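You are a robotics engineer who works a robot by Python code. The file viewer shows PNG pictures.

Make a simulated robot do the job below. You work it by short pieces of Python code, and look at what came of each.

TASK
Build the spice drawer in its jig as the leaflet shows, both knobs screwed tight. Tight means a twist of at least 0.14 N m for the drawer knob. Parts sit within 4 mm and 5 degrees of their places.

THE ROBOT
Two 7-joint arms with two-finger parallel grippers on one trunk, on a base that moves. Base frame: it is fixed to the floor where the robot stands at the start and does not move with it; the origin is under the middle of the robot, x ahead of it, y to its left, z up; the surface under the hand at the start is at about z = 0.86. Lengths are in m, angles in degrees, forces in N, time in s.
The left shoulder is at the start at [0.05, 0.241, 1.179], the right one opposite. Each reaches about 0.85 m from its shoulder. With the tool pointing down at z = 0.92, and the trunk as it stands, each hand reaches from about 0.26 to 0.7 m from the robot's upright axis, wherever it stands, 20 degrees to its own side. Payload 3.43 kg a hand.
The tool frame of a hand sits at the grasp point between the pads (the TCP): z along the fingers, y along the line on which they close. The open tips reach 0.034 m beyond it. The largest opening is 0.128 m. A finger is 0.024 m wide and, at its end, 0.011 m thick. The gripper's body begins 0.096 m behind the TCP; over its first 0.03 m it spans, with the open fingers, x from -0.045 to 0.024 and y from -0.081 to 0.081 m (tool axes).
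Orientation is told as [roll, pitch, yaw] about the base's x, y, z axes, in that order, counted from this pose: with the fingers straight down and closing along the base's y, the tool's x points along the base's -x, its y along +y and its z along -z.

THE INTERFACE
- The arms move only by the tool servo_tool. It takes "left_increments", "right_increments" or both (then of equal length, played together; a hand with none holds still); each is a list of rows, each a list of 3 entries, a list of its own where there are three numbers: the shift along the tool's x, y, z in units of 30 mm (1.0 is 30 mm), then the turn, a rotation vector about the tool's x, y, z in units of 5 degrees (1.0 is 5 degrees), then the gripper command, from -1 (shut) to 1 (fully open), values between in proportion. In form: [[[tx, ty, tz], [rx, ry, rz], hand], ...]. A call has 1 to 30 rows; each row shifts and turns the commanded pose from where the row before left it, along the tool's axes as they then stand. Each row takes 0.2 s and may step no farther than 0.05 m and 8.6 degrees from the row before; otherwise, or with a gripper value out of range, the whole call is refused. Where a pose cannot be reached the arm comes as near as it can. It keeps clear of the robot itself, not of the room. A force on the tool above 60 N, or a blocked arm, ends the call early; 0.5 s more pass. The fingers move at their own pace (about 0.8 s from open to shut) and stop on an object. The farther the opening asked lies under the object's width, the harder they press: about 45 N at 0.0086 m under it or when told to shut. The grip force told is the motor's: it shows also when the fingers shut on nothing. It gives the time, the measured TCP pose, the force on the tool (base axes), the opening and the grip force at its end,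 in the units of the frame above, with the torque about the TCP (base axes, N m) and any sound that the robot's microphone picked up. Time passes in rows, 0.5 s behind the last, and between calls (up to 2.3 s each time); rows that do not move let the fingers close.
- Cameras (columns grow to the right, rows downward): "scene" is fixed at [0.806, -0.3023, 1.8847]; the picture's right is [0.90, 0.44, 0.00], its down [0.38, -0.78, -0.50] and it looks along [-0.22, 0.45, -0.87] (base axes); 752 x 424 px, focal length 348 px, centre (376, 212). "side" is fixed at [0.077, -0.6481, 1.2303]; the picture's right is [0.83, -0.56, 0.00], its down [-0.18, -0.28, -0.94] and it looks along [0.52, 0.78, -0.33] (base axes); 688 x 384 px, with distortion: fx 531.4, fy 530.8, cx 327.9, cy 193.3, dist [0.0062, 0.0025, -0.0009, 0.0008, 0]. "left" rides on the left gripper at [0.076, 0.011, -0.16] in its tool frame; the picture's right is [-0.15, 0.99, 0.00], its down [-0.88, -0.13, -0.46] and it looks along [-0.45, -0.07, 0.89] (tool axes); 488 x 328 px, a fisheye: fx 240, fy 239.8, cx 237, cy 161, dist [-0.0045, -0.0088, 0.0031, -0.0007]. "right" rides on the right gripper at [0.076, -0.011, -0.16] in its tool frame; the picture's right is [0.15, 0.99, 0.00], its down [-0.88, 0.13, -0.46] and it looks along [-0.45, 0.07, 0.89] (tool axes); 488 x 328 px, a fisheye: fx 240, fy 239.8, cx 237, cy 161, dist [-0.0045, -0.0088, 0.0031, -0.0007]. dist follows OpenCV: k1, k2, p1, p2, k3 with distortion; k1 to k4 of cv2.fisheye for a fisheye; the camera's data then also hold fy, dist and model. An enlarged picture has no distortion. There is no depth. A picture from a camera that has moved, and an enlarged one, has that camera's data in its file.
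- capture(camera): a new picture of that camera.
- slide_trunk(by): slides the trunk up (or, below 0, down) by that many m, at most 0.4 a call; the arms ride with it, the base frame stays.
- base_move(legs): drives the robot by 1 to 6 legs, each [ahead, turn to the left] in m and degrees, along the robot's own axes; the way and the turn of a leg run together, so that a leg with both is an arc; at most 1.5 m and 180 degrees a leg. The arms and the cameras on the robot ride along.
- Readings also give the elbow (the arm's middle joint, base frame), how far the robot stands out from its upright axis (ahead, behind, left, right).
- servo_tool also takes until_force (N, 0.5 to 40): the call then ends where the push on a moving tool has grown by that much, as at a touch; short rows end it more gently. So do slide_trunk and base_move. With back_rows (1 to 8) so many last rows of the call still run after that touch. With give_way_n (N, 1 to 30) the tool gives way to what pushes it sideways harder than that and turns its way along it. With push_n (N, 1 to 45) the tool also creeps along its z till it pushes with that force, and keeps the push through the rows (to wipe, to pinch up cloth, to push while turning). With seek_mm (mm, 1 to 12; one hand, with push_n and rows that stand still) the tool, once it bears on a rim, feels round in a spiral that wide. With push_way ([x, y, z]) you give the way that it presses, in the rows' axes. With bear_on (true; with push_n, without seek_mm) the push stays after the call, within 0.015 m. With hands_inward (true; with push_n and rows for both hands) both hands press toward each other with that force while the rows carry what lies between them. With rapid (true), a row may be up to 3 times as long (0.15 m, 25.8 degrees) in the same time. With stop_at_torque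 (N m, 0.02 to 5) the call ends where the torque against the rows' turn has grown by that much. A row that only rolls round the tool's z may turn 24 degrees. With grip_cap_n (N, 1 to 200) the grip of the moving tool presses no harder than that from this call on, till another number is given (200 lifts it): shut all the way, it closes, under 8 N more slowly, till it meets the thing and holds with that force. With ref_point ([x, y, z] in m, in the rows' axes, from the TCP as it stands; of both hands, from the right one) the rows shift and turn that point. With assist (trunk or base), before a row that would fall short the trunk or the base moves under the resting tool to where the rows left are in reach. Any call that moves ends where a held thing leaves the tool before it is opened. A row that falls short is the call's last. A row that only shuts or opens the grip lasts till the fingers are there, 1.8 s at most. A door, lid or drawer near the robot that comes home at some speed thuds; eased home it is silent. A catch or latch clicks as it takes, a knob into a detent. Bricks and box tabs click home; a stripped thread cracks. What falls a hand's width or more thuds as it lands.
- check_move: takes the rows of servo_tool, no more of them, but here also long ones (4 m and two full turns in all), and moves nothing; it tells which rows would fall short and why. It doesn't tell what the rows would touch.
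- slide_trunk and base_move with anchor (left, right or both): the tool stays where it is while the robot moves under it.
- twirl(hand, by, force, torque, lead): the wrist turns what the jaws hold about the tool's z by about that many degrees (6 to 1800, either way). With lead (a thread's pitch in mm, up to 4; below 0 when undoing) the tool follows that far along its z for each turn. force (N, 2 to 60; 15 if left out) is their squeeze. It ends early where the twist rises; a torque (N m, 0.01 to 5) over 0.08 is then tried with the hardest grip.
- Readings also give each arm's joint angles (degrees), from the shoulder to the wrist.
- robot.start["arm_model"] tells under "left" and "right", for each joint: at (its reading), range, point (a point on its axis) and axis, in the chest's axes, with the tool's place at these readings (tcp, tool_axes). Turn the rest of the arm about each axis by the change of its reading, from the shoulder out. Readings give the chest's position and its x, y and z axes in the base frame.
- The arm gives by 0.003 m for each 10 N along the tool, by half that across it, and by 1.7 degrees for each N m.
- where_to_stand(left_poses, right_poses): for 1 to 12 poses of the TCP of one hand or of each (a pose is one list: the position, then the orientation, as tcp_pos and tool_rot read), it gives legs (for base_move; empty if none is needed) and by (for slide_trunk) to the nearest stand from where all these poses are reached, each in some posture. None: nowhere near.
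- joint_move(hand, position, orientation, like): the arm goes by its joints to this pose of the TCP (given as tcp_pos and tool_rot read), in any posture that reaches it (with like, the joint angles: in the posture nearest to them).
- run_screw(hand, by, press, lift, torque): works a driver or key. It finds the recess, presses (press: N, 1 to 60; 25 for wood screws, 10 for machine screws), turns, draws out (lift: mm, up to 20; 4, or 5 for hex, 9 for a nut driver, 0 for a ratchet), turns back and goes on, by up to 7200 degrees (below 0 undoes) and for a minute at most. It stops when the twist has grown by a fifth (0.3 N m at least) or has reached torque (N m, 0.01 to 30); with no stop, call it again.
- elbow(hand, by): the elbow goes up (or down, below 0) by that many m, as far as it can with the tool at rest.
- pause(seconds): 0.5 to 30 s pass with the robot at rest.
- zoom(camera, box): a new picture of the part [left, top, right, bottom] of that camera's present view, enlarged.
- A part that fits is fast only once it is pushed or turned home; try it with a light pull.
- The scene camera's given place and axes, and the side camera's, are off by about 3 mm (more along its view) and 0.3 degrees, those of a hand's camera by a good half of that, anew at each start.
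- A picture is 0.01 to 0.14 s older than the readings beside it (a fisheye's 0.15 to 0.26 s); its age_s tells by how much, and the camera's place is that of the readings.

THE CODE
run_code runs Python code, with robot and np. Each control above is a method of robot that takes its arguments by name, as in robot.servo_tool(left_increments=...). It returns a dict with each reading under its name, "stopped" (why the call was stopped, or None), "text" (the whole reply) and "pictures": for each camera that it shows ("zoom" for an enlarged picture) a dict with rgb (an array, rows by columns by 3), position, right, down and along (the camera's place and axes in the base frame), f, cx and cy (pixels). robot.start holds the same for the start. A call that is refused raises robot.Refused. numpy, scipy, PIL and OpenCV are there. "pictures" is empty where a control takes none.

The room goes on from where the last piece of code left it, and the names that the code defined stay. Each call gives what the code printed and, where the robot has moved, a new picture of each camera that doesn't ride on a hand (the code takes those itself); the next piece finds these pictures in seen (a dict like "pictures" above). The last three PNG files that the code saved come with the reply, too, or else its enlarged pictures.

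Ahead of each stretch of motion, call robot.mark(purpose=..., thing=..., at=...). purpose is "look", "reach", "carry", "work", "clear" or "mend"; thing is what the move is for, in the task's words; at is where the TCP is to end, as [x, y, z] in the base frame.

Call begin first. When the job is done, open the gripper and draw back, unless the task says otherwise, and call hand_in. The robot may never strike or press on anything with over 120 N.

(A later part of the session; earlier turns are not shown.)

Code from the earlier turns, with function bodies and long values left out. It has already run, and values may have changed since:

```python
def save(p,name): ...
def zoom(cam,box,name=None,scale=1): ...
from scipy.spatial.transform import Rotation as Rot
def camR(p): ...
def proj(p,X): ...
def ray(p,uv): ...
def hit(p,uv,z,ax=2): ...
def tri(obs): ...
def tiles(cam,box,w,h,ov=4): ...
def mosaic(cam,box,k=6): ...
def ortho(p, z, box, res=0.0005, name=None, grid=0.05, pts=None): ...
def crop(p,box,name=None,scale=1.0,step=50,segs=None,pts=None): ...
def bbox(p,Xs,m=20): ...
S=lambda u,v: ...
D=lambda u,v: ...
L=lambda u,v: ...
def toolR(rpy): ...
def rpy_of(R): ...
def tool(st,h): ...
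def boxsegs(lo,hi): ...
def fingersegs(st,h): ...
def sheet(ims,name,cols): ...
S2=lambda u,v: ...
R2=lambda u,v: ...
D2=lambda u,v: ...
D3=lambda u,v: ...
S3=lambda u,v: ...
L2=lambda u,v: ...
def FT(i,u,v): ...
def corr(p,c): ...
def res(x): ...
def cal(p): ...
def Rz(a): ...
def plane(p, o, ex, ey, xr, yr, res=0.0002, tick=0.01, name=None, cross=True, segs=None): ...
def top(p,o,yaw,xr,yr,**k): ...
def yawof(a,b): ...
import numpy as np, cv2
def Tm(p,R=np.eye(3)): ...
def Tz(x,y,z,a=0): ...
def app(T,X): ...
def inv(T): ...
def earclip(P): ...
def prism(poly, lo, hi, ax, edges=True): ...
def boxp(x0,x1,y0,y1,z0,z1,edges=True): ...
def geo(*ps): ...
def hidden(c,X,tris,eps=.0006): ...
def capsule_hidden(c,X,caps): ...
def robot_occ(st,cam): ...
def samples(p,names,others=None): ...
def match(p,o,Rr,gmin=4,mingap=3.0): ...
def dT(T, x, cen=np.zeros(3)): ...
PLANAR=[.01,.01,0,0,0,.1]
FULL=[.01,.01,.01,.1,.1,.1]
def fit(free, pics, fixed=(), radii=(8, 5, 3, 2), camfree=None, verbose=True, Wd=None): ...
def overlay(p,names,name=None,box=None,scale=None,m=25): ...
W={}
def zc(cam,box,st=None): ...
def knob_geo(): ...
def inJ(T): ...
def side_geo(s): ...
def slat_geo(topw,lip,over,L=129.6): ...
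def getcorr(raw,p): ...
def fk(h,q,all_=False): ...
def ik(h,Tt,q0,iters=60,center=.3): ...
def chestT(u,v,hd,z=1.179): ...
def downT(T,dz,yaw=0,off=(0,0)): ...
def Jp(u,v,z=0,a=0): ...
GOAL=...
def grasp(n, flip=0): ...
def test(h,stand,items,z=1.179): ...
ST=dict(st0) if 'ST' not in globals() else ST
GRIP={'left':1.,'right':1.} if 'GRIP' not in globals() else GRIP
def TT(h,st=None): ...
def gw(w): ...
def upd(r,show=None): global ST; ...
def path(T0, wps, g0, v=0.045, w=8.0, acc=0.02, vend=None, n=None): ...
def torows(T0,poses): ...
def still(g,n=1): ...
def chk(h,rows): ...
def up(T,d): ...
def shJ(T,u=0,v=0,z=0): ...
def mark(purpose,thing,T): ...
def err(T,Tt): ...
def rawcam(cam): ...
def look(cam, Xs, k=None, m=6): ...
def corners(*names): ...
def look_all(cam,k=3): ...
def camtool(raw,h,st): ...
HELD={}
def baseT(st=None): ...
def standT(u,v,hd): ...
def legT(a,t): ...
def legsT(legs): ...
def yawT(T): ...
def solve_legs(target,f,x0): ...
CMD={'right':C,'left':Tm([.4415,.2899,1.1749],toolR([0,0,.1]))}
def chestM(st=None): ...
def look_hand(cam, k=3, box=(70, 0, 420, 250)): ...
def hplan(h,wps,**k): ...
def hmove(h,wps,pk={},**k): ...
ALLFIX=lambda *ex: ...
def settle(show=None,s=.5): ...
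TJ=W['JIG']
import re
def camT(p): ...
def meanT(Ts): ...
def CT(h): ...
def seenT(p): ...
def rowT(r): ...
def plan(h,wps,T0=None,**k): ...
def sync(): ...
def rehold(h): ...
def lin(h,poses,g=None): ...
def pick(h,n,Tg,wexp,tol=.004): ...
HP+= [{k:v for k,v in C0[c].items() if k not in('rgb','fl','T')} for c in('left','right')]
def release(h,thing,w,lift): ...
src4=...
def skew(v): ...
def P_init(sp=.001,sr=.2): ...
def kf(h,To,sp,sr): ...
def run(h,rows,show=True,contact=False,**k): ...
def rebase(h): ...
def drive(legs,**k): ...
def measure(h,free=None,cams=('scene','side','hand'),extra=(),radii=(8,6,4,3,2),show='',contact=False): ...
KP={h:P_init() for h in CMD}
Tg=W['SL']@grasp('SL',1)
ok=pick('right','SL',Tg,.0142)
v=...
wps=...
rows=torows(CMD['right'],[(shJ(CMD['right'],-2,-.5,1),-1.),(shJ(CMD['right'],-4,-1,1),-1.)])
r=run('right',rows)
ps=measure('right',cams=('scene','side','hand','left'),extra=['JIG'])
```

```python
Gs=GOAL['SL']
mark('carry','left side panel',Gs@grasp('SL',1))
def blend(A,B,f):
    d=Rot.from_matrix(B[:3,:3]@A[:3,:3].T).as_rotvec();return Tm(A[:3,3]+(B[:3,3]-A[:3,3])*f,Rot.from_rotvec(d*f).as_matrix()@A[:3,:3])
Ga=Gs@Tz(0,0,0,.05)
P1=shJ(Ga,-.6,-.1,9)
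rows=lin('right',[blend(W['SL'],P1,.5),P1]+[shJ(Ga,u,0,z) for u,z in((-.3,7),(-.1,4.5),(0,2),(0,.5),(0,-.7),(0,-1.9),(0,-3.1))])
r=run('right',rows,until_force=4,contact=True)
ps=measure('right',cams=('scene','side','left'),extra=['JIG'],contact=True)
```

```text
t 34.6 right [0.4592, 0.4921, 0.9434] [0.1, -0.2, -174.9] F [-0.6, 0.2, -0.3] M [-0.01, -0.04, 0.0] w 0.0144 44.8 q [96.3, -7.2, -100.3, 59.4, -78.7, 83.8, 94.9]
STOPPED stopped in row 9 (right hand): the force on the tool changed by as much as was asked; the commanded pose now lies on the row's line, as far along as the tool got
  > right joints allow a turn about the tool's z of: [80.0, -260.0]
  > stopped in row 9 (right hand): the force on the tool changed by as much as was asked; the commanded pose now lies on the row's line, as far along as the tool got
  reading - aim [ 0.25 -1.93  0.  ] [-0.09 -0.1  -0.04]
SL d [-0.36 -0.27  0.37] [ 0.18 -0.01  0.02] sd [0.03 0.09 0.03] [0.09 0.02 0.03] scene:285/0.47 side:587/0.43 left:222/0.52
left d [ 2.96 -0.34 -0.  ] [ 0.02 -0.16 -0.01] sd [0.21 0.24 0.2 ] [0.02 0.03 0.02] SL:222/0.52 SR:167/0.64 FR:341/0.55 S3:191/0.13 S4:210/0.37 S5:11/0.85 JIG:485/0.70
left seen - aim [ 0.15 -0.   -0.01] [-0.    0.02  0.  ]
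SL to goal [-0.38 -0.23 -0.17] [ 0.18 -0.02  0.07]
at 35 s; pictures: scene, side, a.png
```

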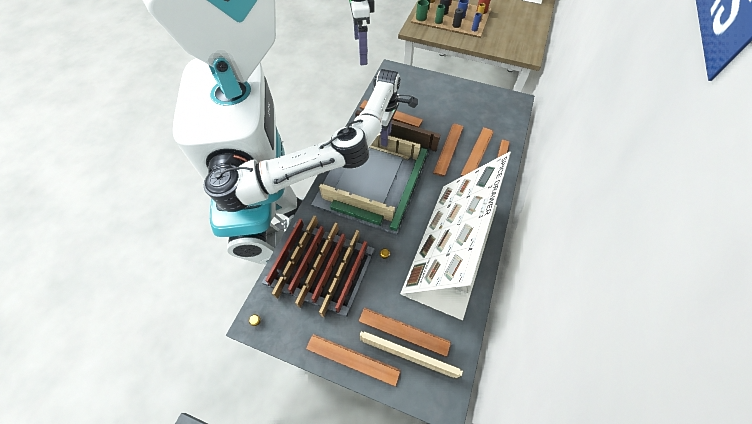

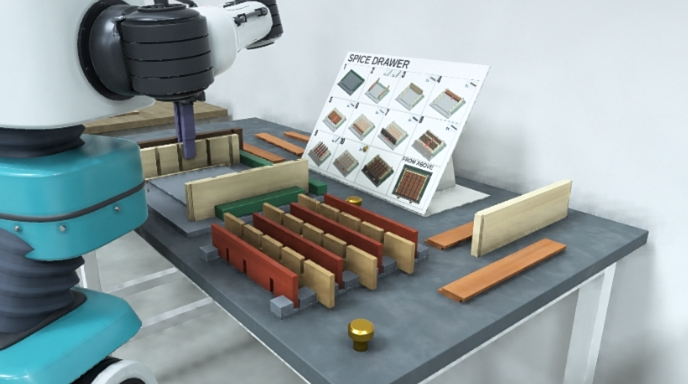

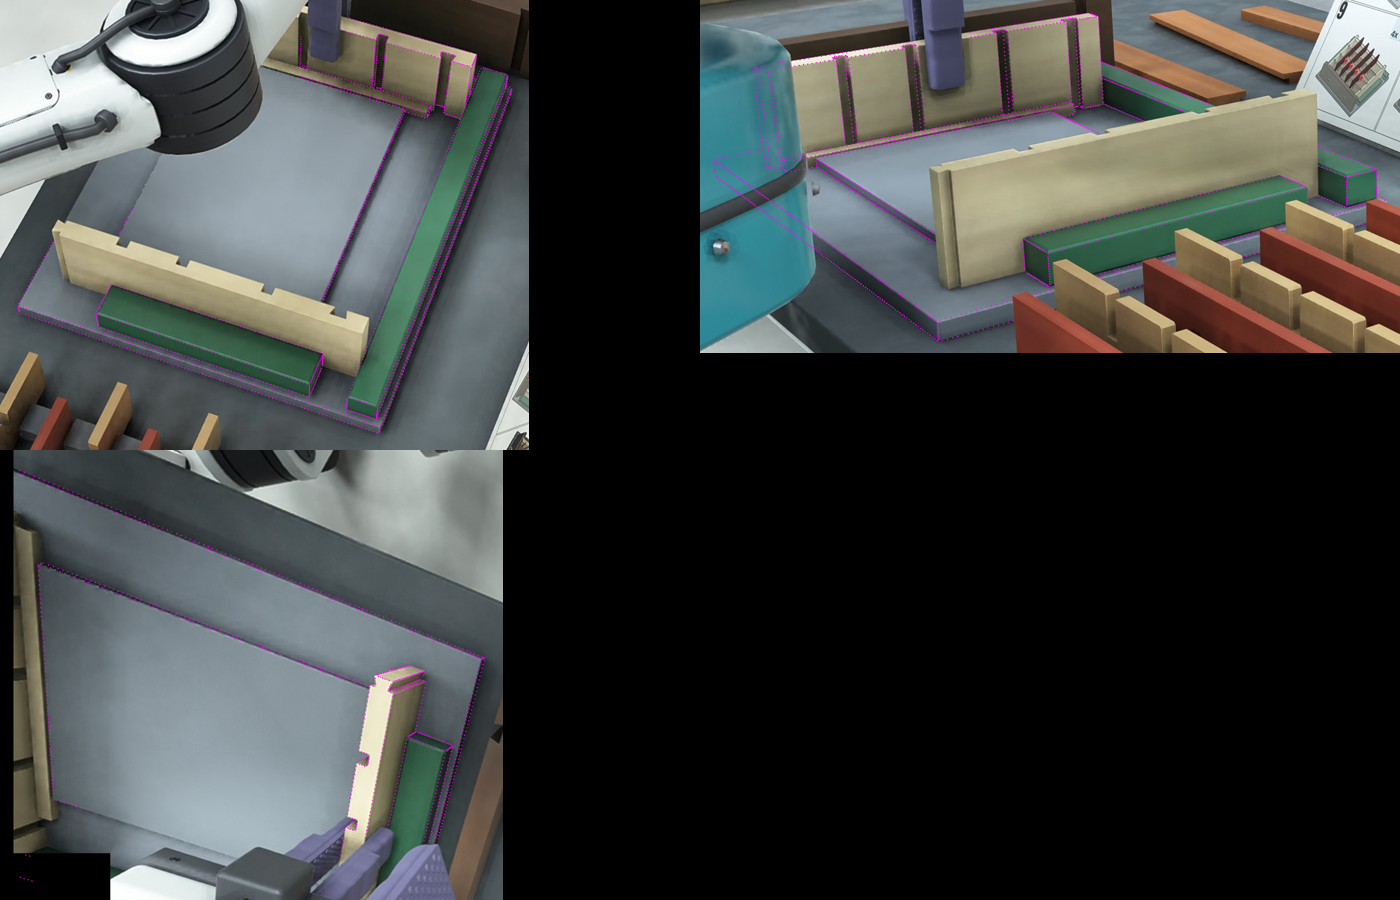

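```python
release('right','left side panel',.031,.06)
Tg=W['BK']@grasp('BK',0)
mark('reach','back panel',Tg)
mid=Jp(340,-400,160,0)@downT(np.eye(4),0,180)
rows=plan('right',[(up(CMD['right'],.085),.04,None),(mid,.10,None),(up(Tg,.095),.04,None),(up(Tg,.05),0,None)])
r=chk('right',rows)
if 'every row' in r['text']:
    r=run('right',rows)
    STAND=[.01,.01,.001,0,0,.1]
    for n in('SL','SR'): W[n]=Tz(*W[n][:3,3],yawT(W[n]))
    ps=measure('right',free={'BK':PLANAR,'SL':STAND,'SR':STAND},cams=('scene','side','hand','left'))
    print(err(seenT(ps[2]),W['BK']@grasp('BK',0)))
```

```text
t 35.9 right [0.4593, 0.492, 0.9434] [0.1, -0.2, -174.9] F [-0.7, 0.3, -0.3] M [0.01, 0.02, -0.03] w 0.0312 0.2 q [96.3, -7.1, -100.3, 59.4, -78.7, 83.8, 94.9]
  > right joints allow a turn about the tool's z of: [80.0, -260.0]
  reading - aim [ 0.34 -2.03  0.  ] [-0.09 -0.1  -0.04]
22 rows: every row is in reach
t 40.8 right [0.8225, -0.1351, 0.983] [0.1, -0.3, -174.8] F [-0.6, -0.7, -0.2] M [0.02, 0.01, 0.04] w 0.0312 0.0 q [101.2, 72.7, -98.4, 54.9, -88.6, 94.0, 11.5]
  > right joints allow a turn about the tool's z of: [160.0, -180.0]
  reading - aim [ 0.84 -0.31  0.2 ] [-0.1   0.3  -0.09]
BK d [0.07 0.01 0.  ] [0.   0.   0.02] sd [0.07 0.04 0.  ] [0.   0.   0.02] scene:63/0.29 side:408/0.79 right:239/0.41
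SL d [-0.01 -0.21 -0.11] [0.   0.   0.05] sd [0.03 0.04 0.03] [0.   0.   0.03] scene:578/0.42 side:618/0.48 left:246/0.52
SR d [-0.02 -0.05 -0.03] [0.   0.   0.03] sd [0.03 0.05 0.03] [0.   0.   0.03] scene:309/0.39 side:356/0.57 left:175/0.65
right d [-1.91  0.03 -0.78] [ 0.04 -0.08  0.09] sd [0.25 0.44 0.18] [0.09 0.05 0.03] BK:239/0.41 S1:149/0.19 S2:46/0.60
left d [ 3.05 -0.47 -0.03] [ 0.03 -0.16  0.01] sd [0.2  0.24 0.19] [0.02 0.03 0.01] SL:246/0.52 SR:175/0.65 FR:348/0.52 S3:191/0.12 S4:210/0.38 S5:11/0.82 JIG:703/0.74
right seen - aim [ 1.49  0.67 -0.89] [-0.02  0.19 -0.16]
left seen - aim [ 0.18  0.02 -0.04] [-0.01  0.02  0.  ]
BK to goal [ 199.8  -521.11  -12.14] [ 0.    0.   90.22]
SL to goal [-0.41 -0.44 -0.28] [0.   0.   0.13]
SR to goal [-0.1  -0.25 -0.01] [ 0.    0.   -0.05]
(array([ 1.7 ,  0.67, 49.18]), array([-0.05,  0.25, -0.18]))
at 41 s; pictures: scene, side, a.png
```

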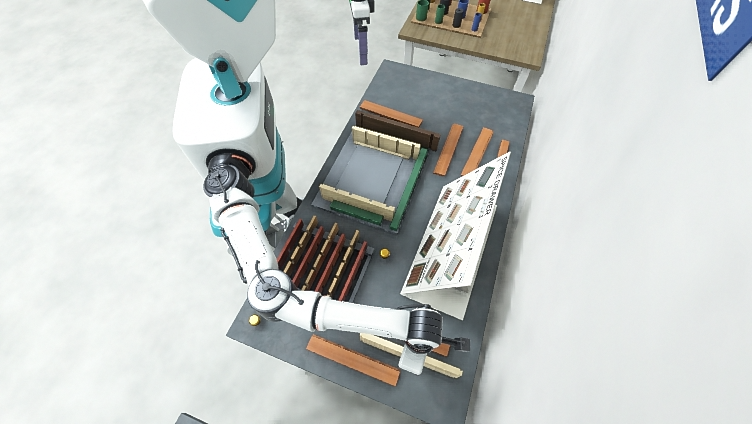

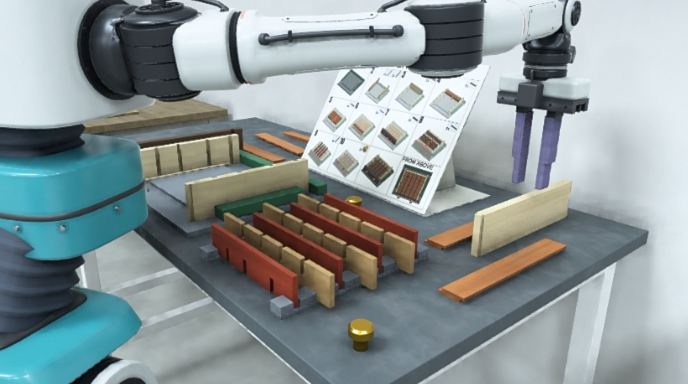

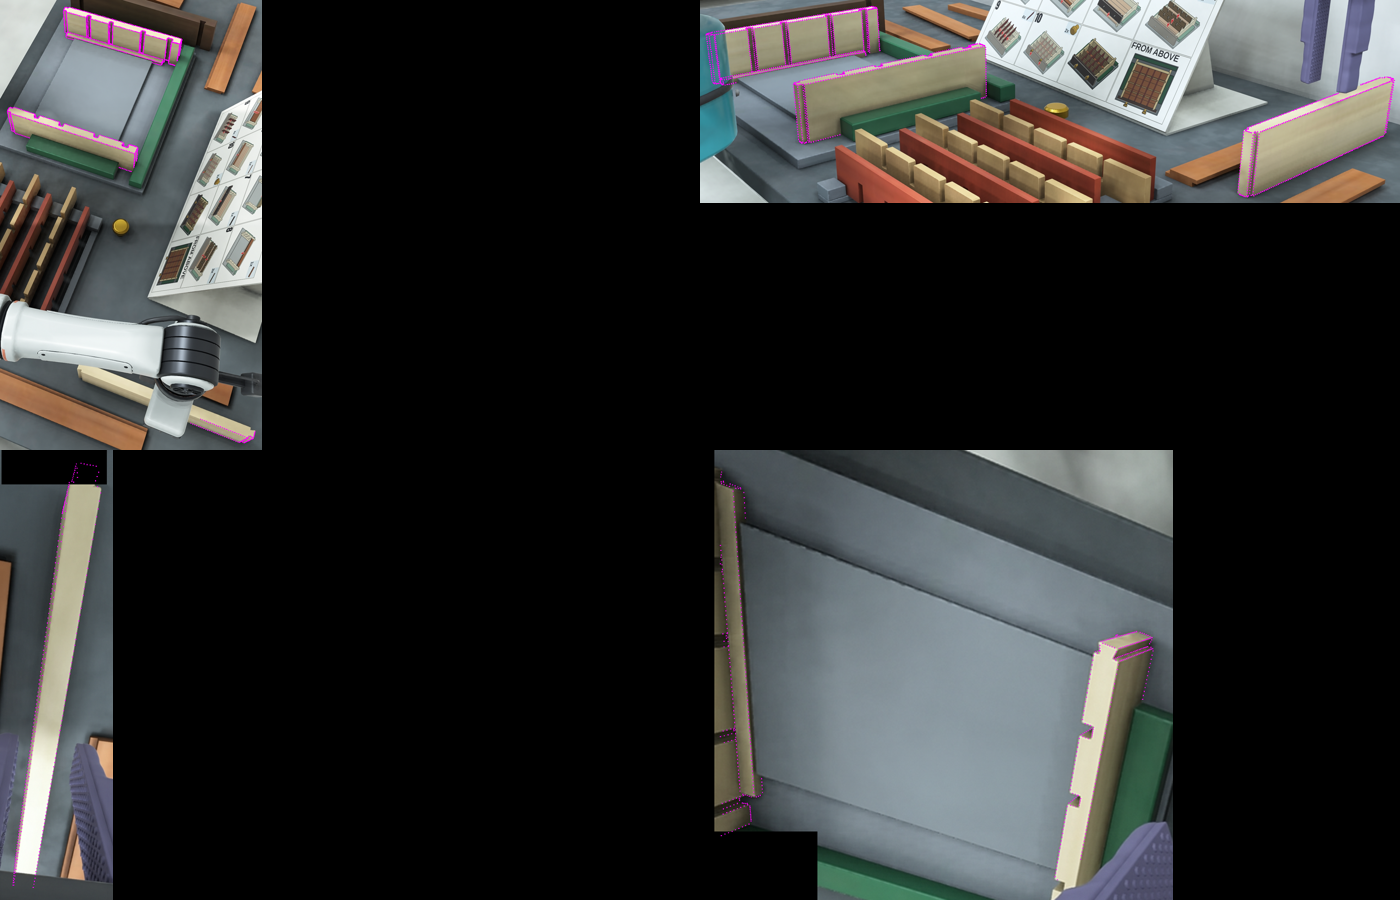

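```python
def pairgoal(x,flip=0):
    a=app(W['SL'],[x,0,0]);b=app(W['SR'],[x,0,0]);m=(a+b)/2
    print('span',np.linalg.norm(a-b)*1000);return Tz(m[0],m[1],GOAL['SR'][2,3],yawof(b,a)-90+180*flip)
GOAL['BK']=pairgoal(.1025,1);print(inJ(GOAL['BK']))
Tg=W['BK']@grasp('BK',0)
ok=pick('right','BK',Tg,.0143)
if ok:
    mark('carry','back panel',GOAL['BK']@grasp('BK',0))
    wps=[(up(W['BK'],.10),.04),(Jp(300,-480,100,108),.07),(Jp(255,-240,105,160),.08),(shJ(GOAL['BK'],0,0,103),.02),(shJ(GOAL['BK'],0,0,78),0)]
    rows=hplan('right',wps);r=chk('right',rows)
    if 'every row' in r['text']:
        r=run('right',rows)
        ps=measure('right',cams=('scene','side','hand','left'),extra=['SL','SR'])
```

```text
span 275.92313375605494
(array([257.74,  -0.27,   0.1 ]), array([   0.  ,    0.  , -179.93]))
t 43.2 right [0.8234, -0.136, 0.9339] [0.0, 0.2, -174.9] F [-0.8, 0.5, -0.3] M [0.01, -0.21, -0.05] w 0.0143 44.7 q [94.5, 73.6, -99.1, 56.1, -86.4, 86.6, 11.9]
  > right joints allow a turn about the tool's z of: [160.0, -180.0]
  reading - aim [ 1.59 -1.3   1.1 ] [ 0.   -0.2  -0.22]
grip 0.0143 True
20 rows: every row is in reach
t 47.7 right [0.5753, 0.3664, 1.024] [-0.2, -0.1, -85.0] F [0.8, 1.4, -1.5] M [0.01, 0.03, -0.03] w 0.0143 45.2 q [103.4, 20.5, -95.2, 78.0, -77.6, 92.3, -3.2]
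  > right joints allow a turn about the tool's z of: [180.0, -170.0]
  reading - aim [-0.99  0.14  0.82] [-0.13  0.2  -0.16]
BK d [-1.34 -1.13  0.51] [-0.43  0.09  0.01] sd [0.05 0.06 0.05] [0.03 0.06 0.02] scene:157/0.49 side:348/0.74 right:129/0.60 left:91/0.33
right d [-1.28 -1.18  0.48] [-0.06 -0.04  0.02] sd [0.07 0.1  0.05] [0.02 0.01 0.01] BK:129/0.60 SR:284/0.56 SL:453/0.84 FR:33/0.45 S4:193/0.32 S5:164/0.18 S6:77/0.40 JIG:293/0.69
left d [ 3.01 -0.38  0.05] [ 0.03 -0.15 -0.01] sd [0.17 0.23 0.16] [0.02 0.02 0.01] BK:91/0.33 SR:171/0.64 SL:243/0.52 FR:346/0.52 S3:191/0.13 S4:210/0.40 S5:11/0.88 JIG:664/0.71
right seen - aim [-1.41  0.28  0.35] [-0.21  0.24 -0.17]
left seen - aim [ 0.38  0.1  -0.15] [-0.01  0.03 -0.01]
BK to goal [-1.44 -1.01 78.51] [-0.42  0.13  0.01]
at 48 s; pictures: scene, side, a.png
```

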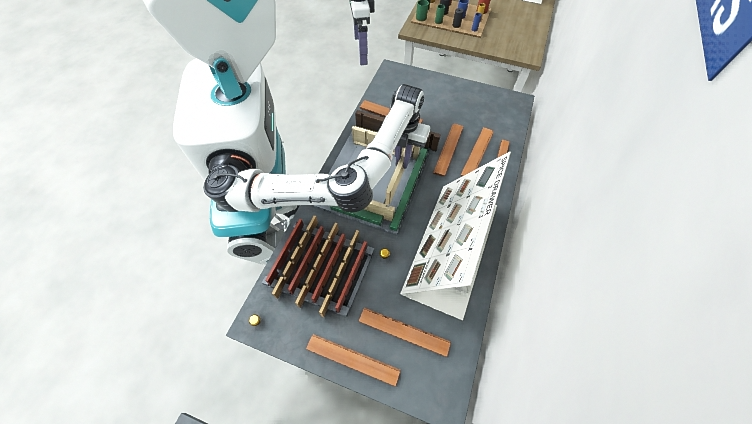

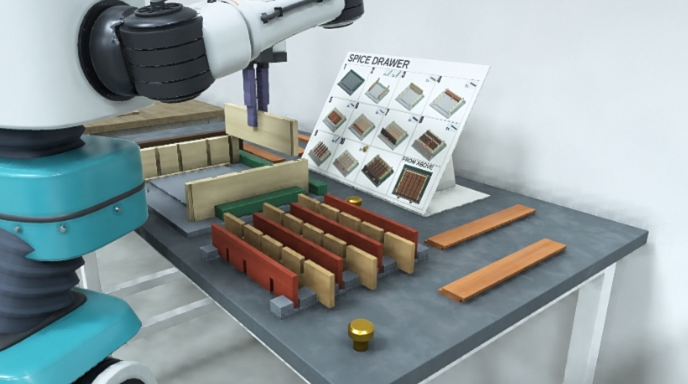

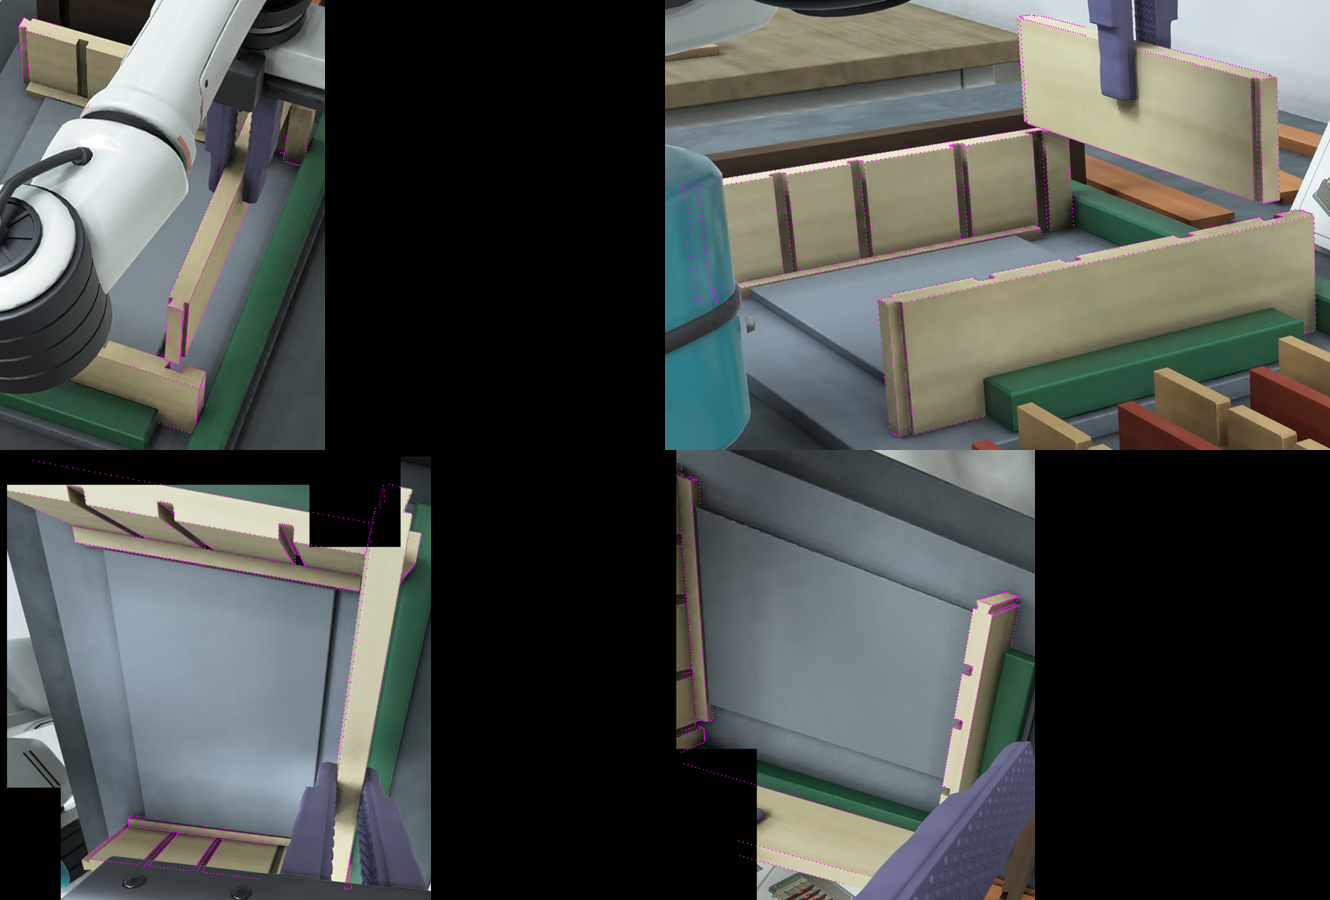

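```python
def stitch(T,cam,f,lim=None):
    ext=np.array([[(0-t['cx'])/t['f'],(0-t['cy'])/t['f'],(t['rgb'].shape[1]-1-t['cx'])/t['f'],(t['rgb'].shape[0]-1-t['cy'])/t['f']] for t in T])
    a0,b0,a1,b1=ext[:,0].min(),ext[:,1].min(),ext[:,2].max(),ext[:,3].max()
    if lim: a0,b0,a1,b1=max(a0,-lim),max(b0,-lim),min(a1,lim),min(b1,lim)
    cx=-a0*f;cy=-b0*f;Wm=int((a1-a0)*f)+1;Hm=int((b1-b0)*f)+1
    acc=np.zeros((Hm,Wm,3),np.float32);ws=np.zeros((Hm,Wm),np.float32)
    for t in T:
        s=f/t['f'];M=np.array([[s,0,cx-s*t['cx']],[0,s,cy-s*t['cy']]]);hh,ww=t['rgb'].shape[:2]
        wt=np.minimum.outer(np.minimum(np.arange(hh),np.arange(hh)[::-1]),np.minimum(np.arange(ww),np.arange(ww)[::-1])).astype(np.float32)**2*np.float32(min(1/s,1.2)**6)
        wi=cv2.warpAffine(wt,M,(Wm,Hm));im=cv2.warpAffine(t['rgb'],M,(Wm,Hm),flags=cv2.INTER_CUBIC,borderMode=cv2.BORDER_REPLICATE)
        acc+=im*wi[...,None];ws+=wi
    t=T[0]
    return dict(rgb=(acc/np.maximum(ws,1e-6)[...,None]).clip(0,255).astype(np.uint8),position=t['position'],right=t['right'],down=t['down'],along=t['along'],f=f,cx=cx,cy=cy,cam=cam)
HB=[[110,0,370,110]]+[[x,y,x+116,y+116] for y in(0,60,130) for x in(70,143,217,290)]
def look_hand(cam,k=None):
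    M=stitch([zoom(cam,b) for b in HB],cam,800.,1.25);c=cal(M);c['raw']={kk:M[kk] for kk in('position','right','down','along')};c['st']=ST;return c
Gs=GOAL['BK']
rows=lin('right',[shJ(blend(W['BK'],shJ(Gs,0,0,78),.7),0,0,-1),shJ(Gs,0,0,75),shJ(Gs,0,0,73),shJ(Gs,0,0,71.8)])
r=run('right',rows)
ps=measure('right',cams=('scene','side','hand','left'),extra=['SL','SR'],show='--c-')
def closeup(ps,Xs,name='a.png',half=.022,px=440,names=None):
    ims=[]
    for X in Xs:
        for p in ps:
            uv=proj(p,X);hw=half*p['f']/((X-p['position'])@p['along']);b=[uv[0]-hw,uv[1]-hw,uv[0]+hw,uv[1]+hw]
            ims.append(overlay(p,names,box=b,scale=px/2/hw) if names else crop(p,b,None,px/2/hw,0))
    sheet(ims,name,len(ps))
closeup([ps[0],ps[1],ps[3]],[app(TJ,[.258,s*.133,.07]) for s in(1,-1)])
```

```text
t 49.2 right [0.5783, 0.3663, 1.017] [0.1, 0.4, -85.0] F [-0.4, 0.6, -2.0] M [0.04, 0.01, 0.0] w 0.0143 45.1 q [102.6, 21.1, -95.5, 78.8, -78.4, 91.0, -3.0]
  > right joints allow a turn about the tool's z of: [180.0, -170.0]
  reading - aim [ 1.06 -0.78  0.33] [-0.03 -0.02 -0.15]
BK d [ 0.88 -0.08 -0.6 ] [ 0.26 -0.25  0.01] sd [0.05 0.05 0.05] [0.03 0.05 0.02] scene:153/0.46 side:339/0.73 right:110/1.35 left:97/0.38
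right d [-1.99 -1.27  0.53] [-0.07  0.01  0.11] sd [0.07 0.09 0.05] [0.02 0.01 0.01] BK:110/1.35 SR:274/0.55 SL:480/0.88 FR:98/0.92 S4:210/0.40 S5:129/0.20 S6:11/0.42 JIG:297/0.77
left d [ 3.18 -0.51  0.26] [ 0.02 -0.13  0.01] sd [0.16 0.21 0.14] [0.02 0.02 0.01] BK:97/0.38 SR:122/0.50 SL:243/0.58 FR:373/0.47 S3:191/0.16 S4:211/0.38 S5:13/1.02 JIG:648/0.49
right seen - aim [-0.41 -0.21 -0.4 ] [ 0.04  0.09 -0.16]
left seen - aim [ 0.26  0.13 -0.31] [-0.03  0.02 -0.01]
BK to goal [ 0.87 -0.15 71.2 ] [ 0.23 -0.27  0.01]
at 50 s; pictures: scene, side, c.png, a.png
```

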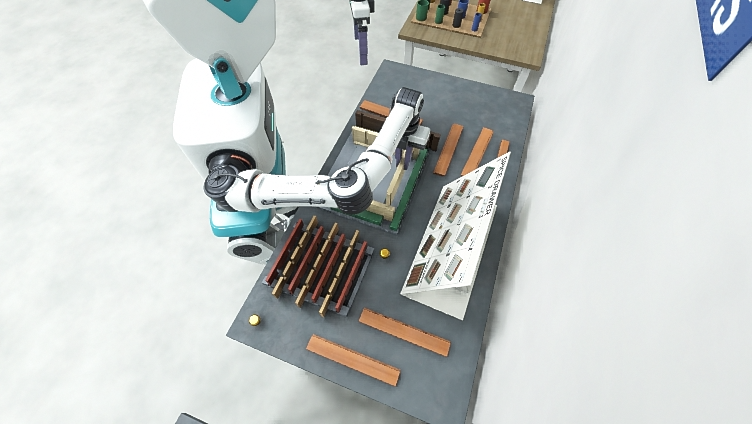

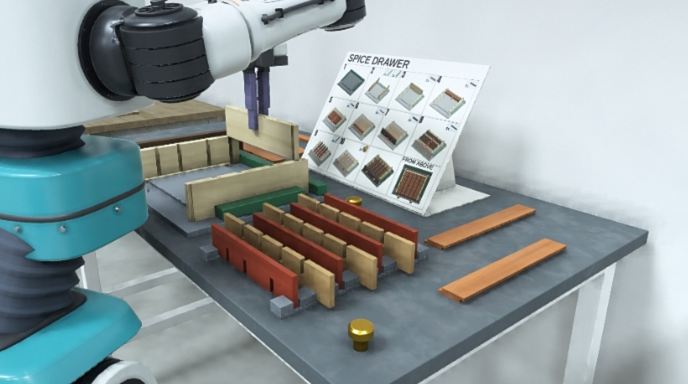

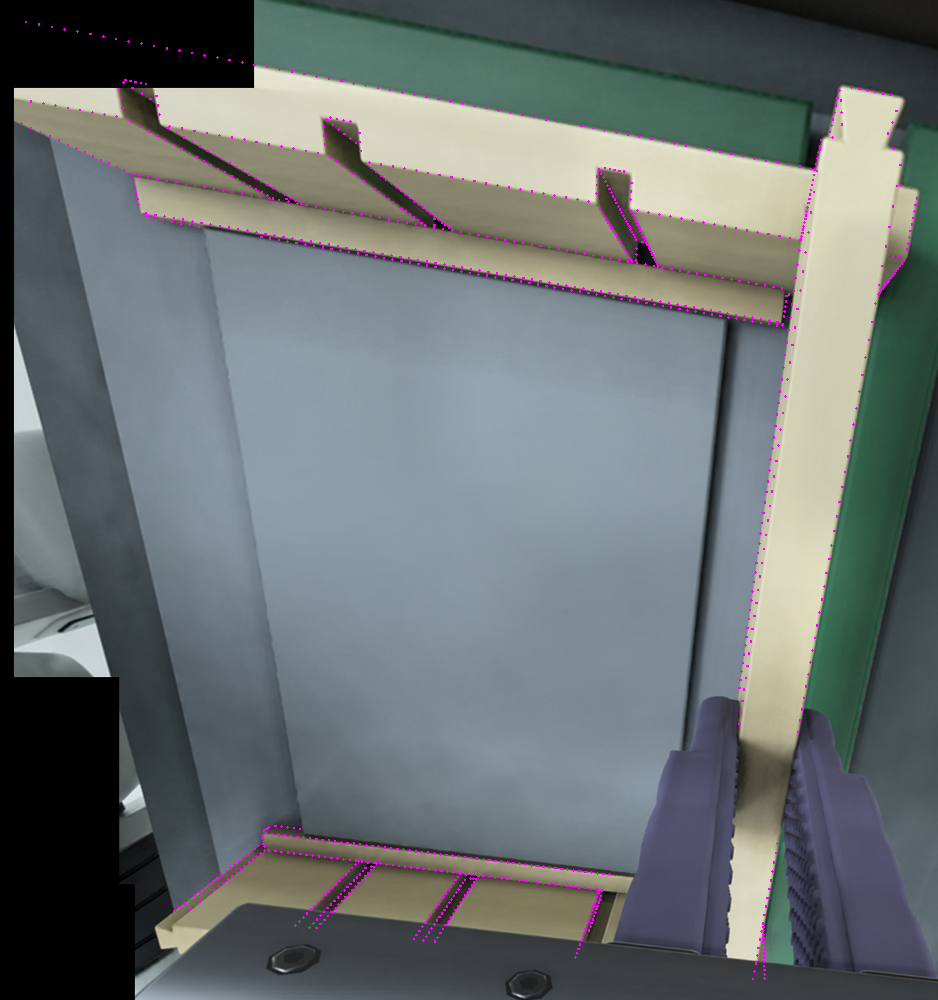

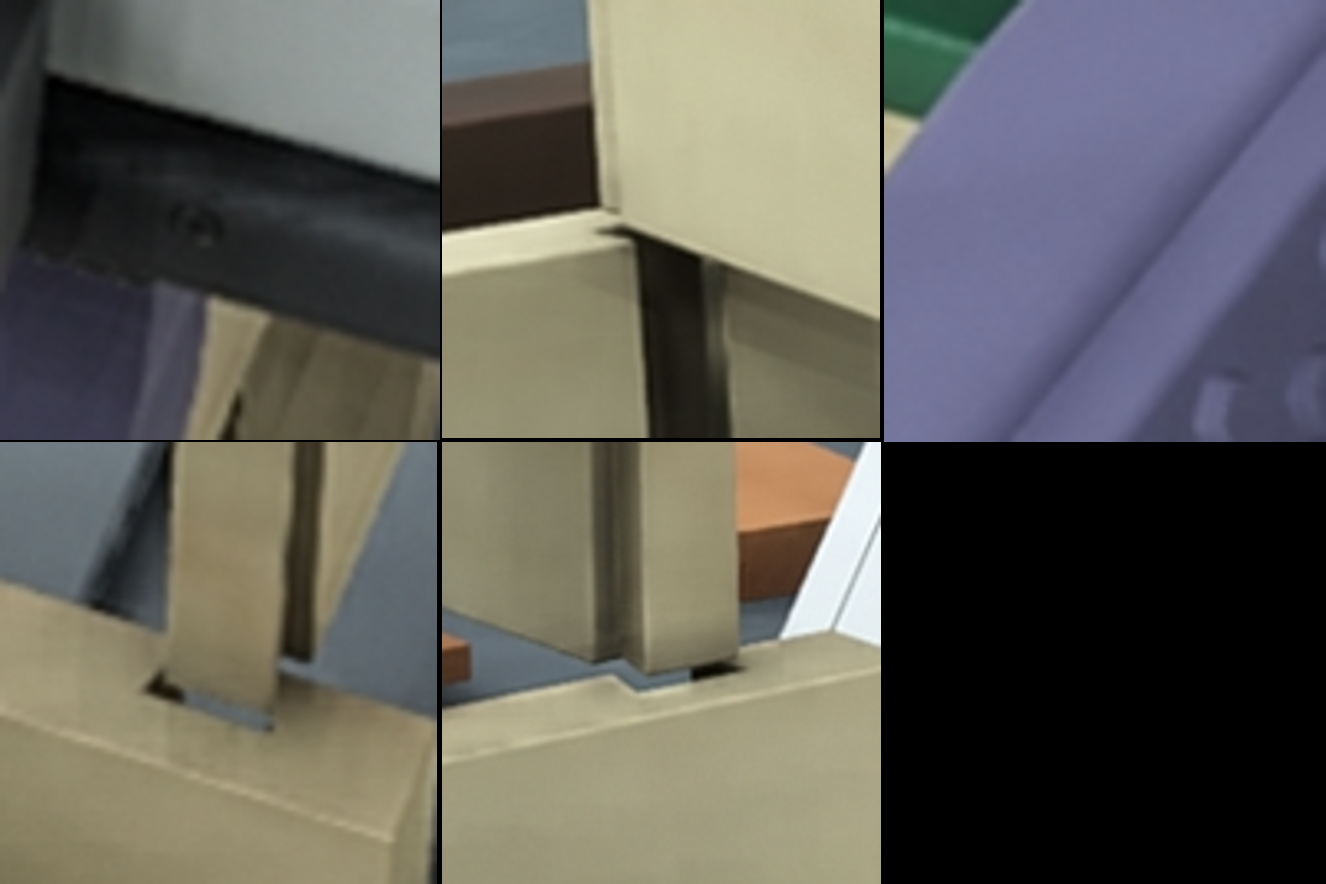

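```python
Wn=W['BK'].copy()
rows=lin('right',[shJ(Wn,-.45,.08,-.3),shJ(Wn,-.87,.15,-.6)])
r=run('right',rows)
ps=measure('right',cams=('scene','side','hand','left'),extra=['SL','SR'],show='----')
closeup([ps[0],ps[1]],[app(TJ,[.258,s*.133,.07]) for s in(1,-1)])
```

```text
t 50.3 right [0.5775, 0.3672, 1.0149] [0.1, 0.4, -85.0] F [-0.2, 1.5, -1.8] M [0.0, 0.02, -0.01] w 0.0143 44.7 q [102.6, 21.0, -95.5, 78.8, -78.5, 90.9, -3.1]
  > right joints allow a turn about the tool's z of: [180.0, -170.0]
  reading - aim [ 1.16  0.12 -1.13] [-0.03 -0.03 -0.14]
BK d [ 0.81  0.02 -0.09] [-0.02  0.07  0.02] sd [0.05 0.05 0.06] [0.03 0.05 0.02] scene:156/0.49 side:304/0.72 right:112/1.04 left:97/0.40
right d [-1.45 -0.69  0.56] [-0.05  0.08 -0.01] sd [0.07 0.09 0.05] [0.02 0.01 0.01] BK:112/1.04 SR:246/0.59 SL:477/0.85 FR:101/1.01 S4:208/0.37 S5:129/0.17 S6:11/0.43 JIG:300/0.77
left d [ 3.17 -0.52  0.26] [ 0.02 -0.12  0.01] sd [0.16 0.21 0.14] [0.02 0.02 0.01] BK:97/0.40 SR:127/0.52 SL:245/0.60 FR:376/0.45 S3:191/0.16 S4:210/0.38 S5:11/1.06 JIG:654/0.49
right seen - aim [ 0.37 -0.2  -0.36] [ 0.04  0.07 -0.13]
left seen - aim [ 0.23  0.09 -0.22] [-0.02  0.02 -0.01]
BK to goal [ 0.81 -0.06 70.51] [ 0.22 -0.2   0.03]
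at 51 s; pictures: scene, side, a.png
```

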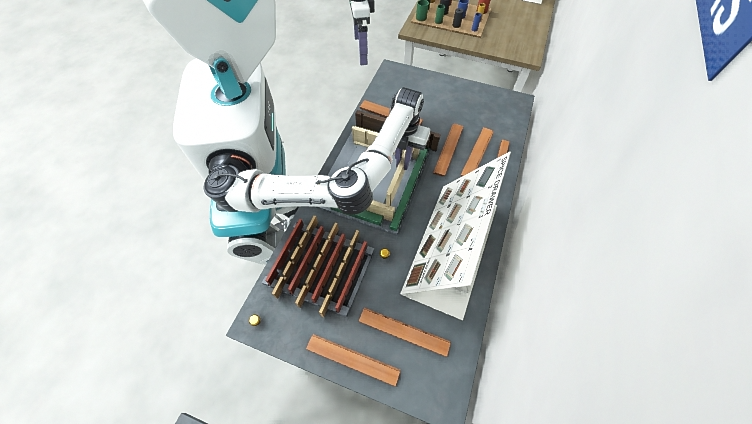

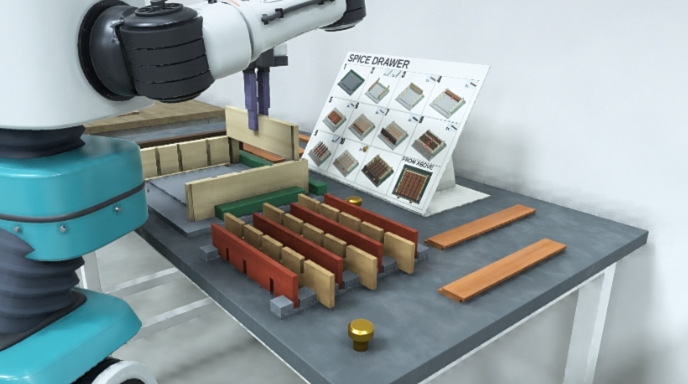

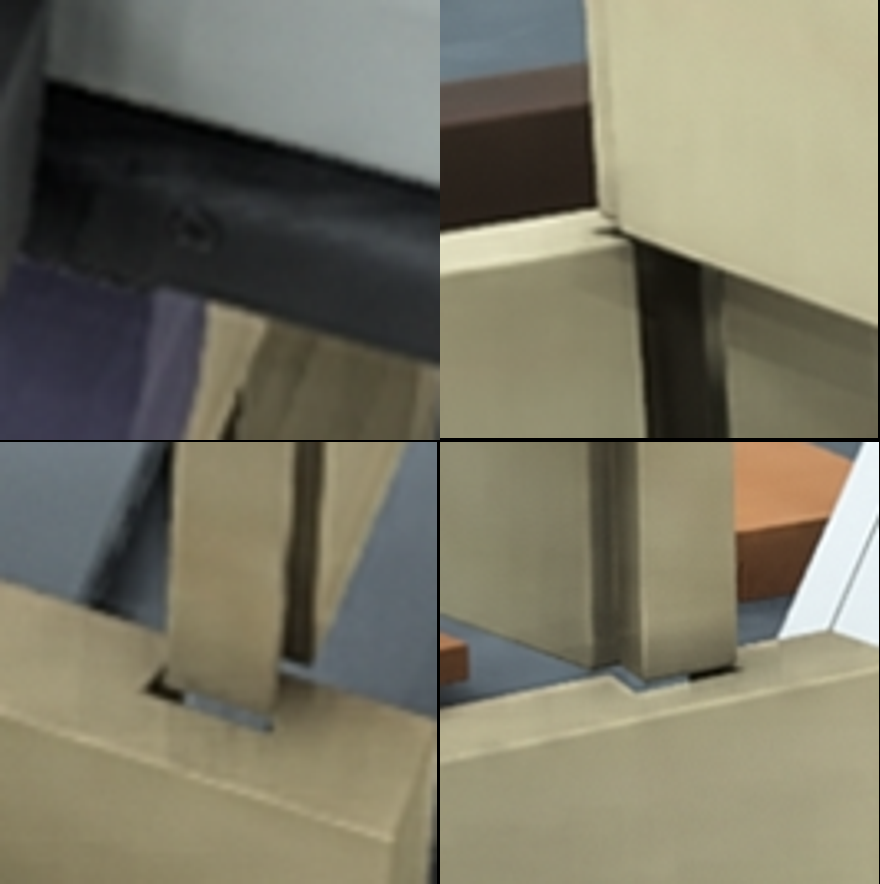

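```python
Wn=W['BK'].copy()
rows=lin('right',[shJ(Wn,-.4,0,0),shJ(Wn,-.85,0,0)])
r=run('right',rows,contact=True)
ps=measure('right',cams=('scene','side','left'),extra=['SL','SR'],show='----',contact=True)
closeup([ps[0],ps[1]],[app(TJ,[.258,s*.133,.07]) for s in(1,-1)])
```

```text
t 51.3 right [0.5752, 0.3668, 1.0167] [0.1, 0.4, -85.0] F [0.3, 0.2, -1.7] M [0.02, 0.03, 0.05] w 0.0143 44.9 q [102.6, 21.0, -95.5, 78.9, -78.4, 90.9, -2.9]
  > right joints allow a turn about the tool's z of: [180.0, -170.0]
  reading - aim [-0.47 -0.06  0.82] [-0.02 -0.03 -0.12]
BK d [-0.38  0.5   0.47] [ 0.03 -0.22  0.02] sd [0.08 0.1  0.06] [0.03 0.09 0.03] scene:162/0.45 side:305/0.73 left:97/0.22
left d [ 3.2  -0.59  0.29] [ 0.02 -0.12  0.01] sd [0.16 0.21 0.15] [0.02 0.02 0.01] BK:97/0.22 SR:124/0.51 SL:243/0.60 FR:376/0.46 S3:191/0.16 S4:210/0.39 S5:13/0.99 JIG:647/0.49
left seen - aim [ 0.19  0.09 -0.21] [-0.02  0.01 -0.01]
BK to goal [-0.37  0.48 70.98] [ 0.23 -0.42  0.05]
at 52 s; pictures: scene, side, a.png
```

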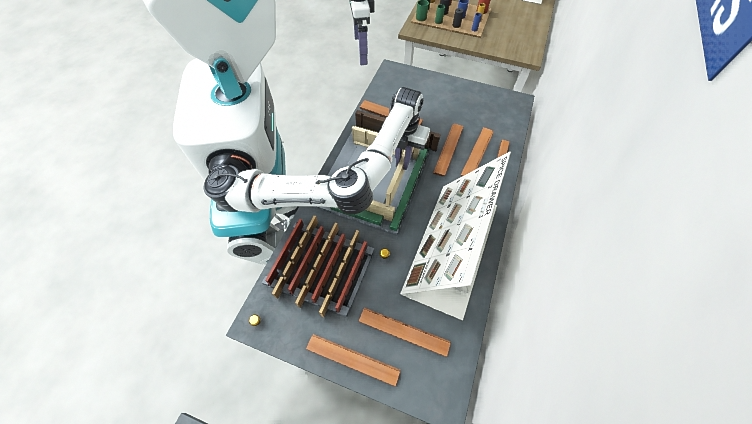

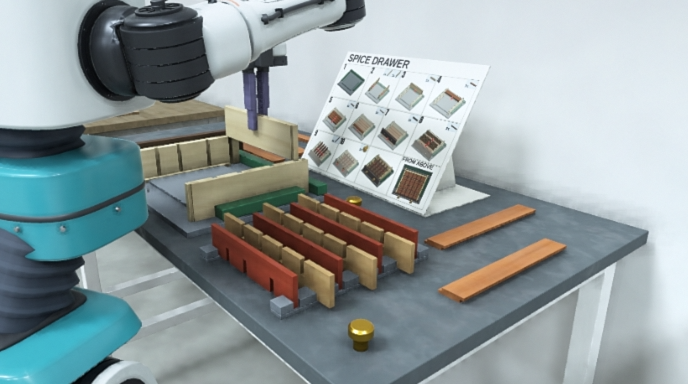

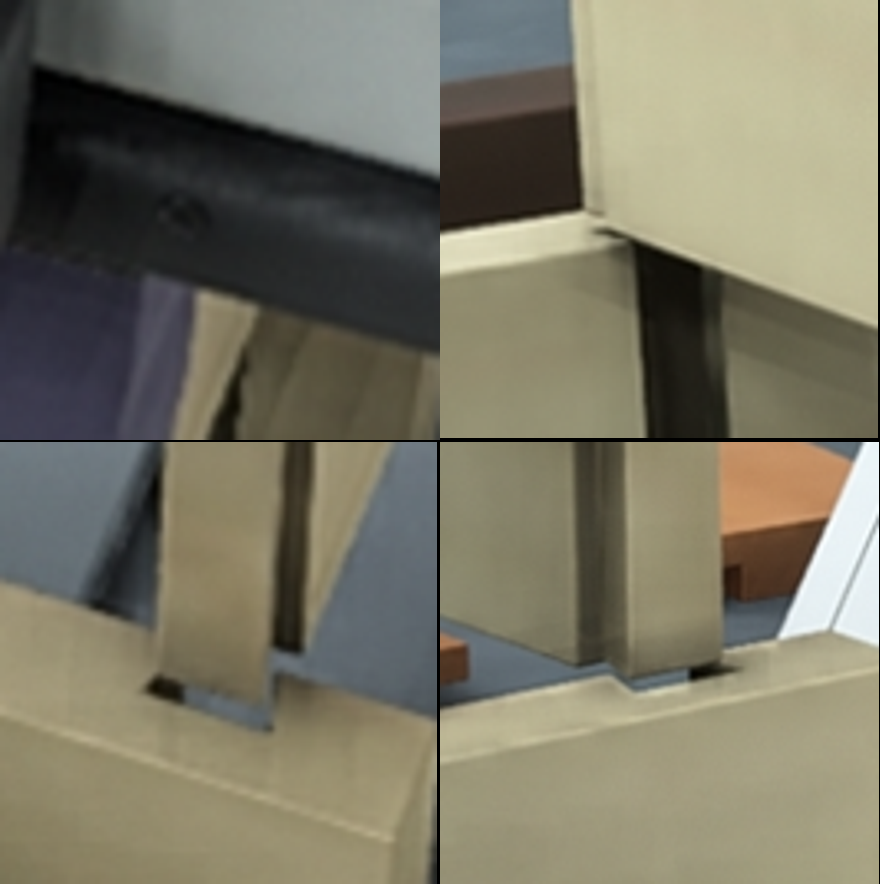

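```python
Wn=W['BK'].copy()
mark('work','back panel',GOAL['BK']@grasp('BK',0))
Wv=shJ(GOAL['BK'],0,0,60)
rows=lin('right',[shJ(Wn,.1,-.15,-.8),shJ(Wn,.2,-.25,-1.8),shJ(Wn,.2,-.25,-3.2),shJ(Wn,.2,-.25,-5.5)]+[blend(shJ(Wn,.2,-.25,-11),Wv,.4)]+[shJ(blend(shJ(Wn,.2,-.25,-11),Wv,.7),0,0,z-60) for z in(50,40,30,20,10,5,2,0,-1.5,-3)])
r=run('right',rows,until_force=5,contact=True)
print(err(W['BK'],GOAL['BK']))
```

```text
t 56.6 right [0.5767, 0.3664, 0.9445] [-0.3, 0.2, -84.9] F [0.0, 0.2, -0.1] M [-0.06, -0.03, 0.01] w 0.0143 45.3 q [96.2, 21.1, -99.4, 79.9, -82.7, 83.8, -2.5]
STOPPED stopped in row 15 (right hand): the force on the tool changed by as much as was asked; the commanded pose now lies on the row's line, as far along as the tool got
  > right joints allow a turn about the tool's z of: [190.0, -170.0]
  > stopped in row 15 (right hand): the force on the tool changed by as much as was asked; the commanded pose now lies on the row's line, as far along as the tool got
  reading - aim [ 0.29 -0.39  0.  ] [-0.06  0.08  0.02]
(array([-0.05,  0.07, -0.4 ]), array([ 0.07, -0.12,  0.01]))
at 57 s; pictures: scene, side
```

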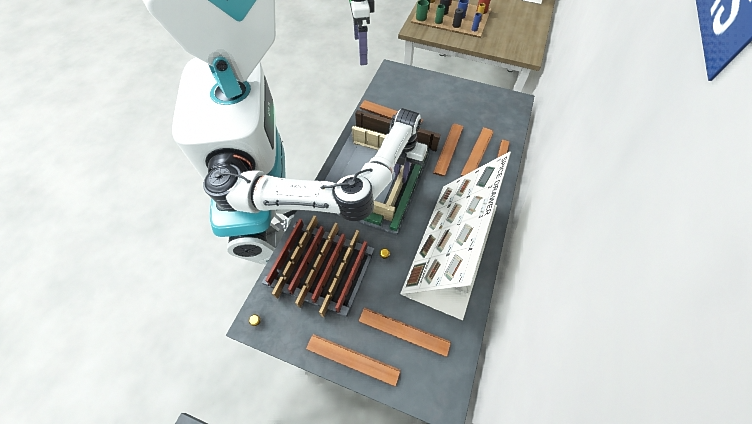

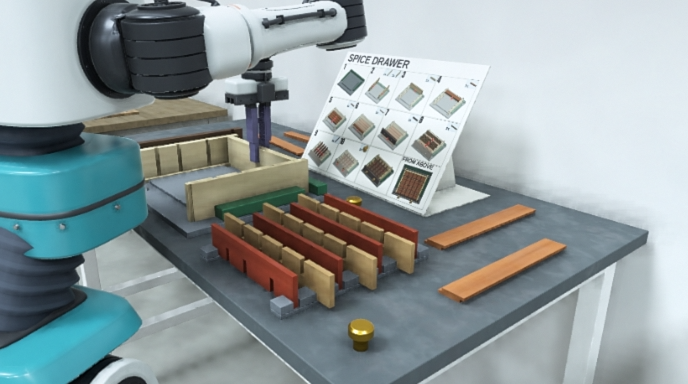

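```python
release('right','back panel',.031,.06)
Tg=W['S1']@grasp('S1',1)
mark('reach','middle floor slat',Tg)
mid=Jp(335,-390,150,0)@downT(np.eye(4),0,195)
rows=plan('right',[(up(CMD['right'],.085),.04,None),(mid,.10,gw(.057)),(up(Tg,.10),.04,None),(up(Tg,.03),0,None)])
r=chk('right',rows)
if 'every row' in r['text']:
    r=run('right',rows)
    W['BK']=GOAL['BK'].copy()
    ps=measure('right',free={'BK':FULL,'SL':FULL,'SR':FULL},cams=('scene','side','hand','left'),show='a-c-')
    print(err(seenT(ps[2]),Tg))
```

```text
t 57.2 right [0.5766, 0.3649, 0.9455] [-0.3, 0.2, -85.0] F [-0.3, 0.1, -0.9] M [0.01, 0.04, -0.02] w 0.0313 0.0 q [96.3, 21.3, -99.4, 80.2, -82.7, 83.8, -2.4]
  > right joints allow a turn about the tool's z of: [190.0, -170.0]
  reading - aim [ 0.06 -1.88  1.  ] [-0.06  0.08 -0.08]
18 rows: every row is in reach
t 61.3 right [0.7867, -0.0788, 0.9241] [0.0, 0.0, -175.2] F [-0.4, 0.9, -0.1] M [0.01, 0.02, -0.02] w 0.0574 0.0 q [97.9, 76.3, -104.7, 73.3, -86.3, 83.9, 26.4]
  > right joints allow a turn about the tool's z of: [140.0, -190.0]
  reading - aim [ 0.7   0.27 -0.4 ] [0.   0.   0.26]
BK d [-0.09 -1.28  0.08] [ 0.05 -0.26  0.07] sd [0.11 0.18 0.06] [0.04 0.11 0.04] scene:254/0.34 side:205/0.30 left:158/0.28
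SL d [-0.31  0.03  0.05] [ 0.27 -0.01 -0.16] sd [0.03 0.1  0.03] [0.09 0.03 0.03] scene:488/0.47 side:518/0.46 left:247/0.56
SR d [-0.04  0.44 -0.02] [0.44 0.08 0.04] sd [0.04 0.1  0.03] [0.1  0.02 0.03] scene:289/0.37 side:347/0.43 left:126/0.47
right d [-2.7  -1.   -1.27] [-0.    0.06  0.08] sd [0.41 0.47 0.55] [0.09 0.1  0.08] S2:144/0.31
left d [ 2.88 -0.7   0.29] [ 0.04 -0.15  0.01] sd [0.19 0.23 0.17] [0.02 0.03 0.01] BK:158/0.28 SL:247/0.56 SR:126/0.47 FR:368/0.47 S3:191/0.17 S4:208/0.36 S5:11/1.08 JIG:524/0.41
right seen - aim [ 0.54 -0.24 -0.58] [0.04 0.01 0.17]
left seen - aim [ 0.04 -0.18 -0.09] [ 0.02  0.   -0.  ]
BK to goal [-0.2  -1.27  0.08] [ 0.03 -0.26  0.07]
SL to goal [-0.72 -0.38 -0.23] [ 0.27 -0.03 -0.04]
SR to goal [-0.1   0.19 -0.02] [ 0.45  0.04 -0.01]
(array([ 0.67, -0.18, 29.28]), array([0.04, 0.01, 0.19]))
at 62 s; pictures: scene, side, a.png, c.png
```

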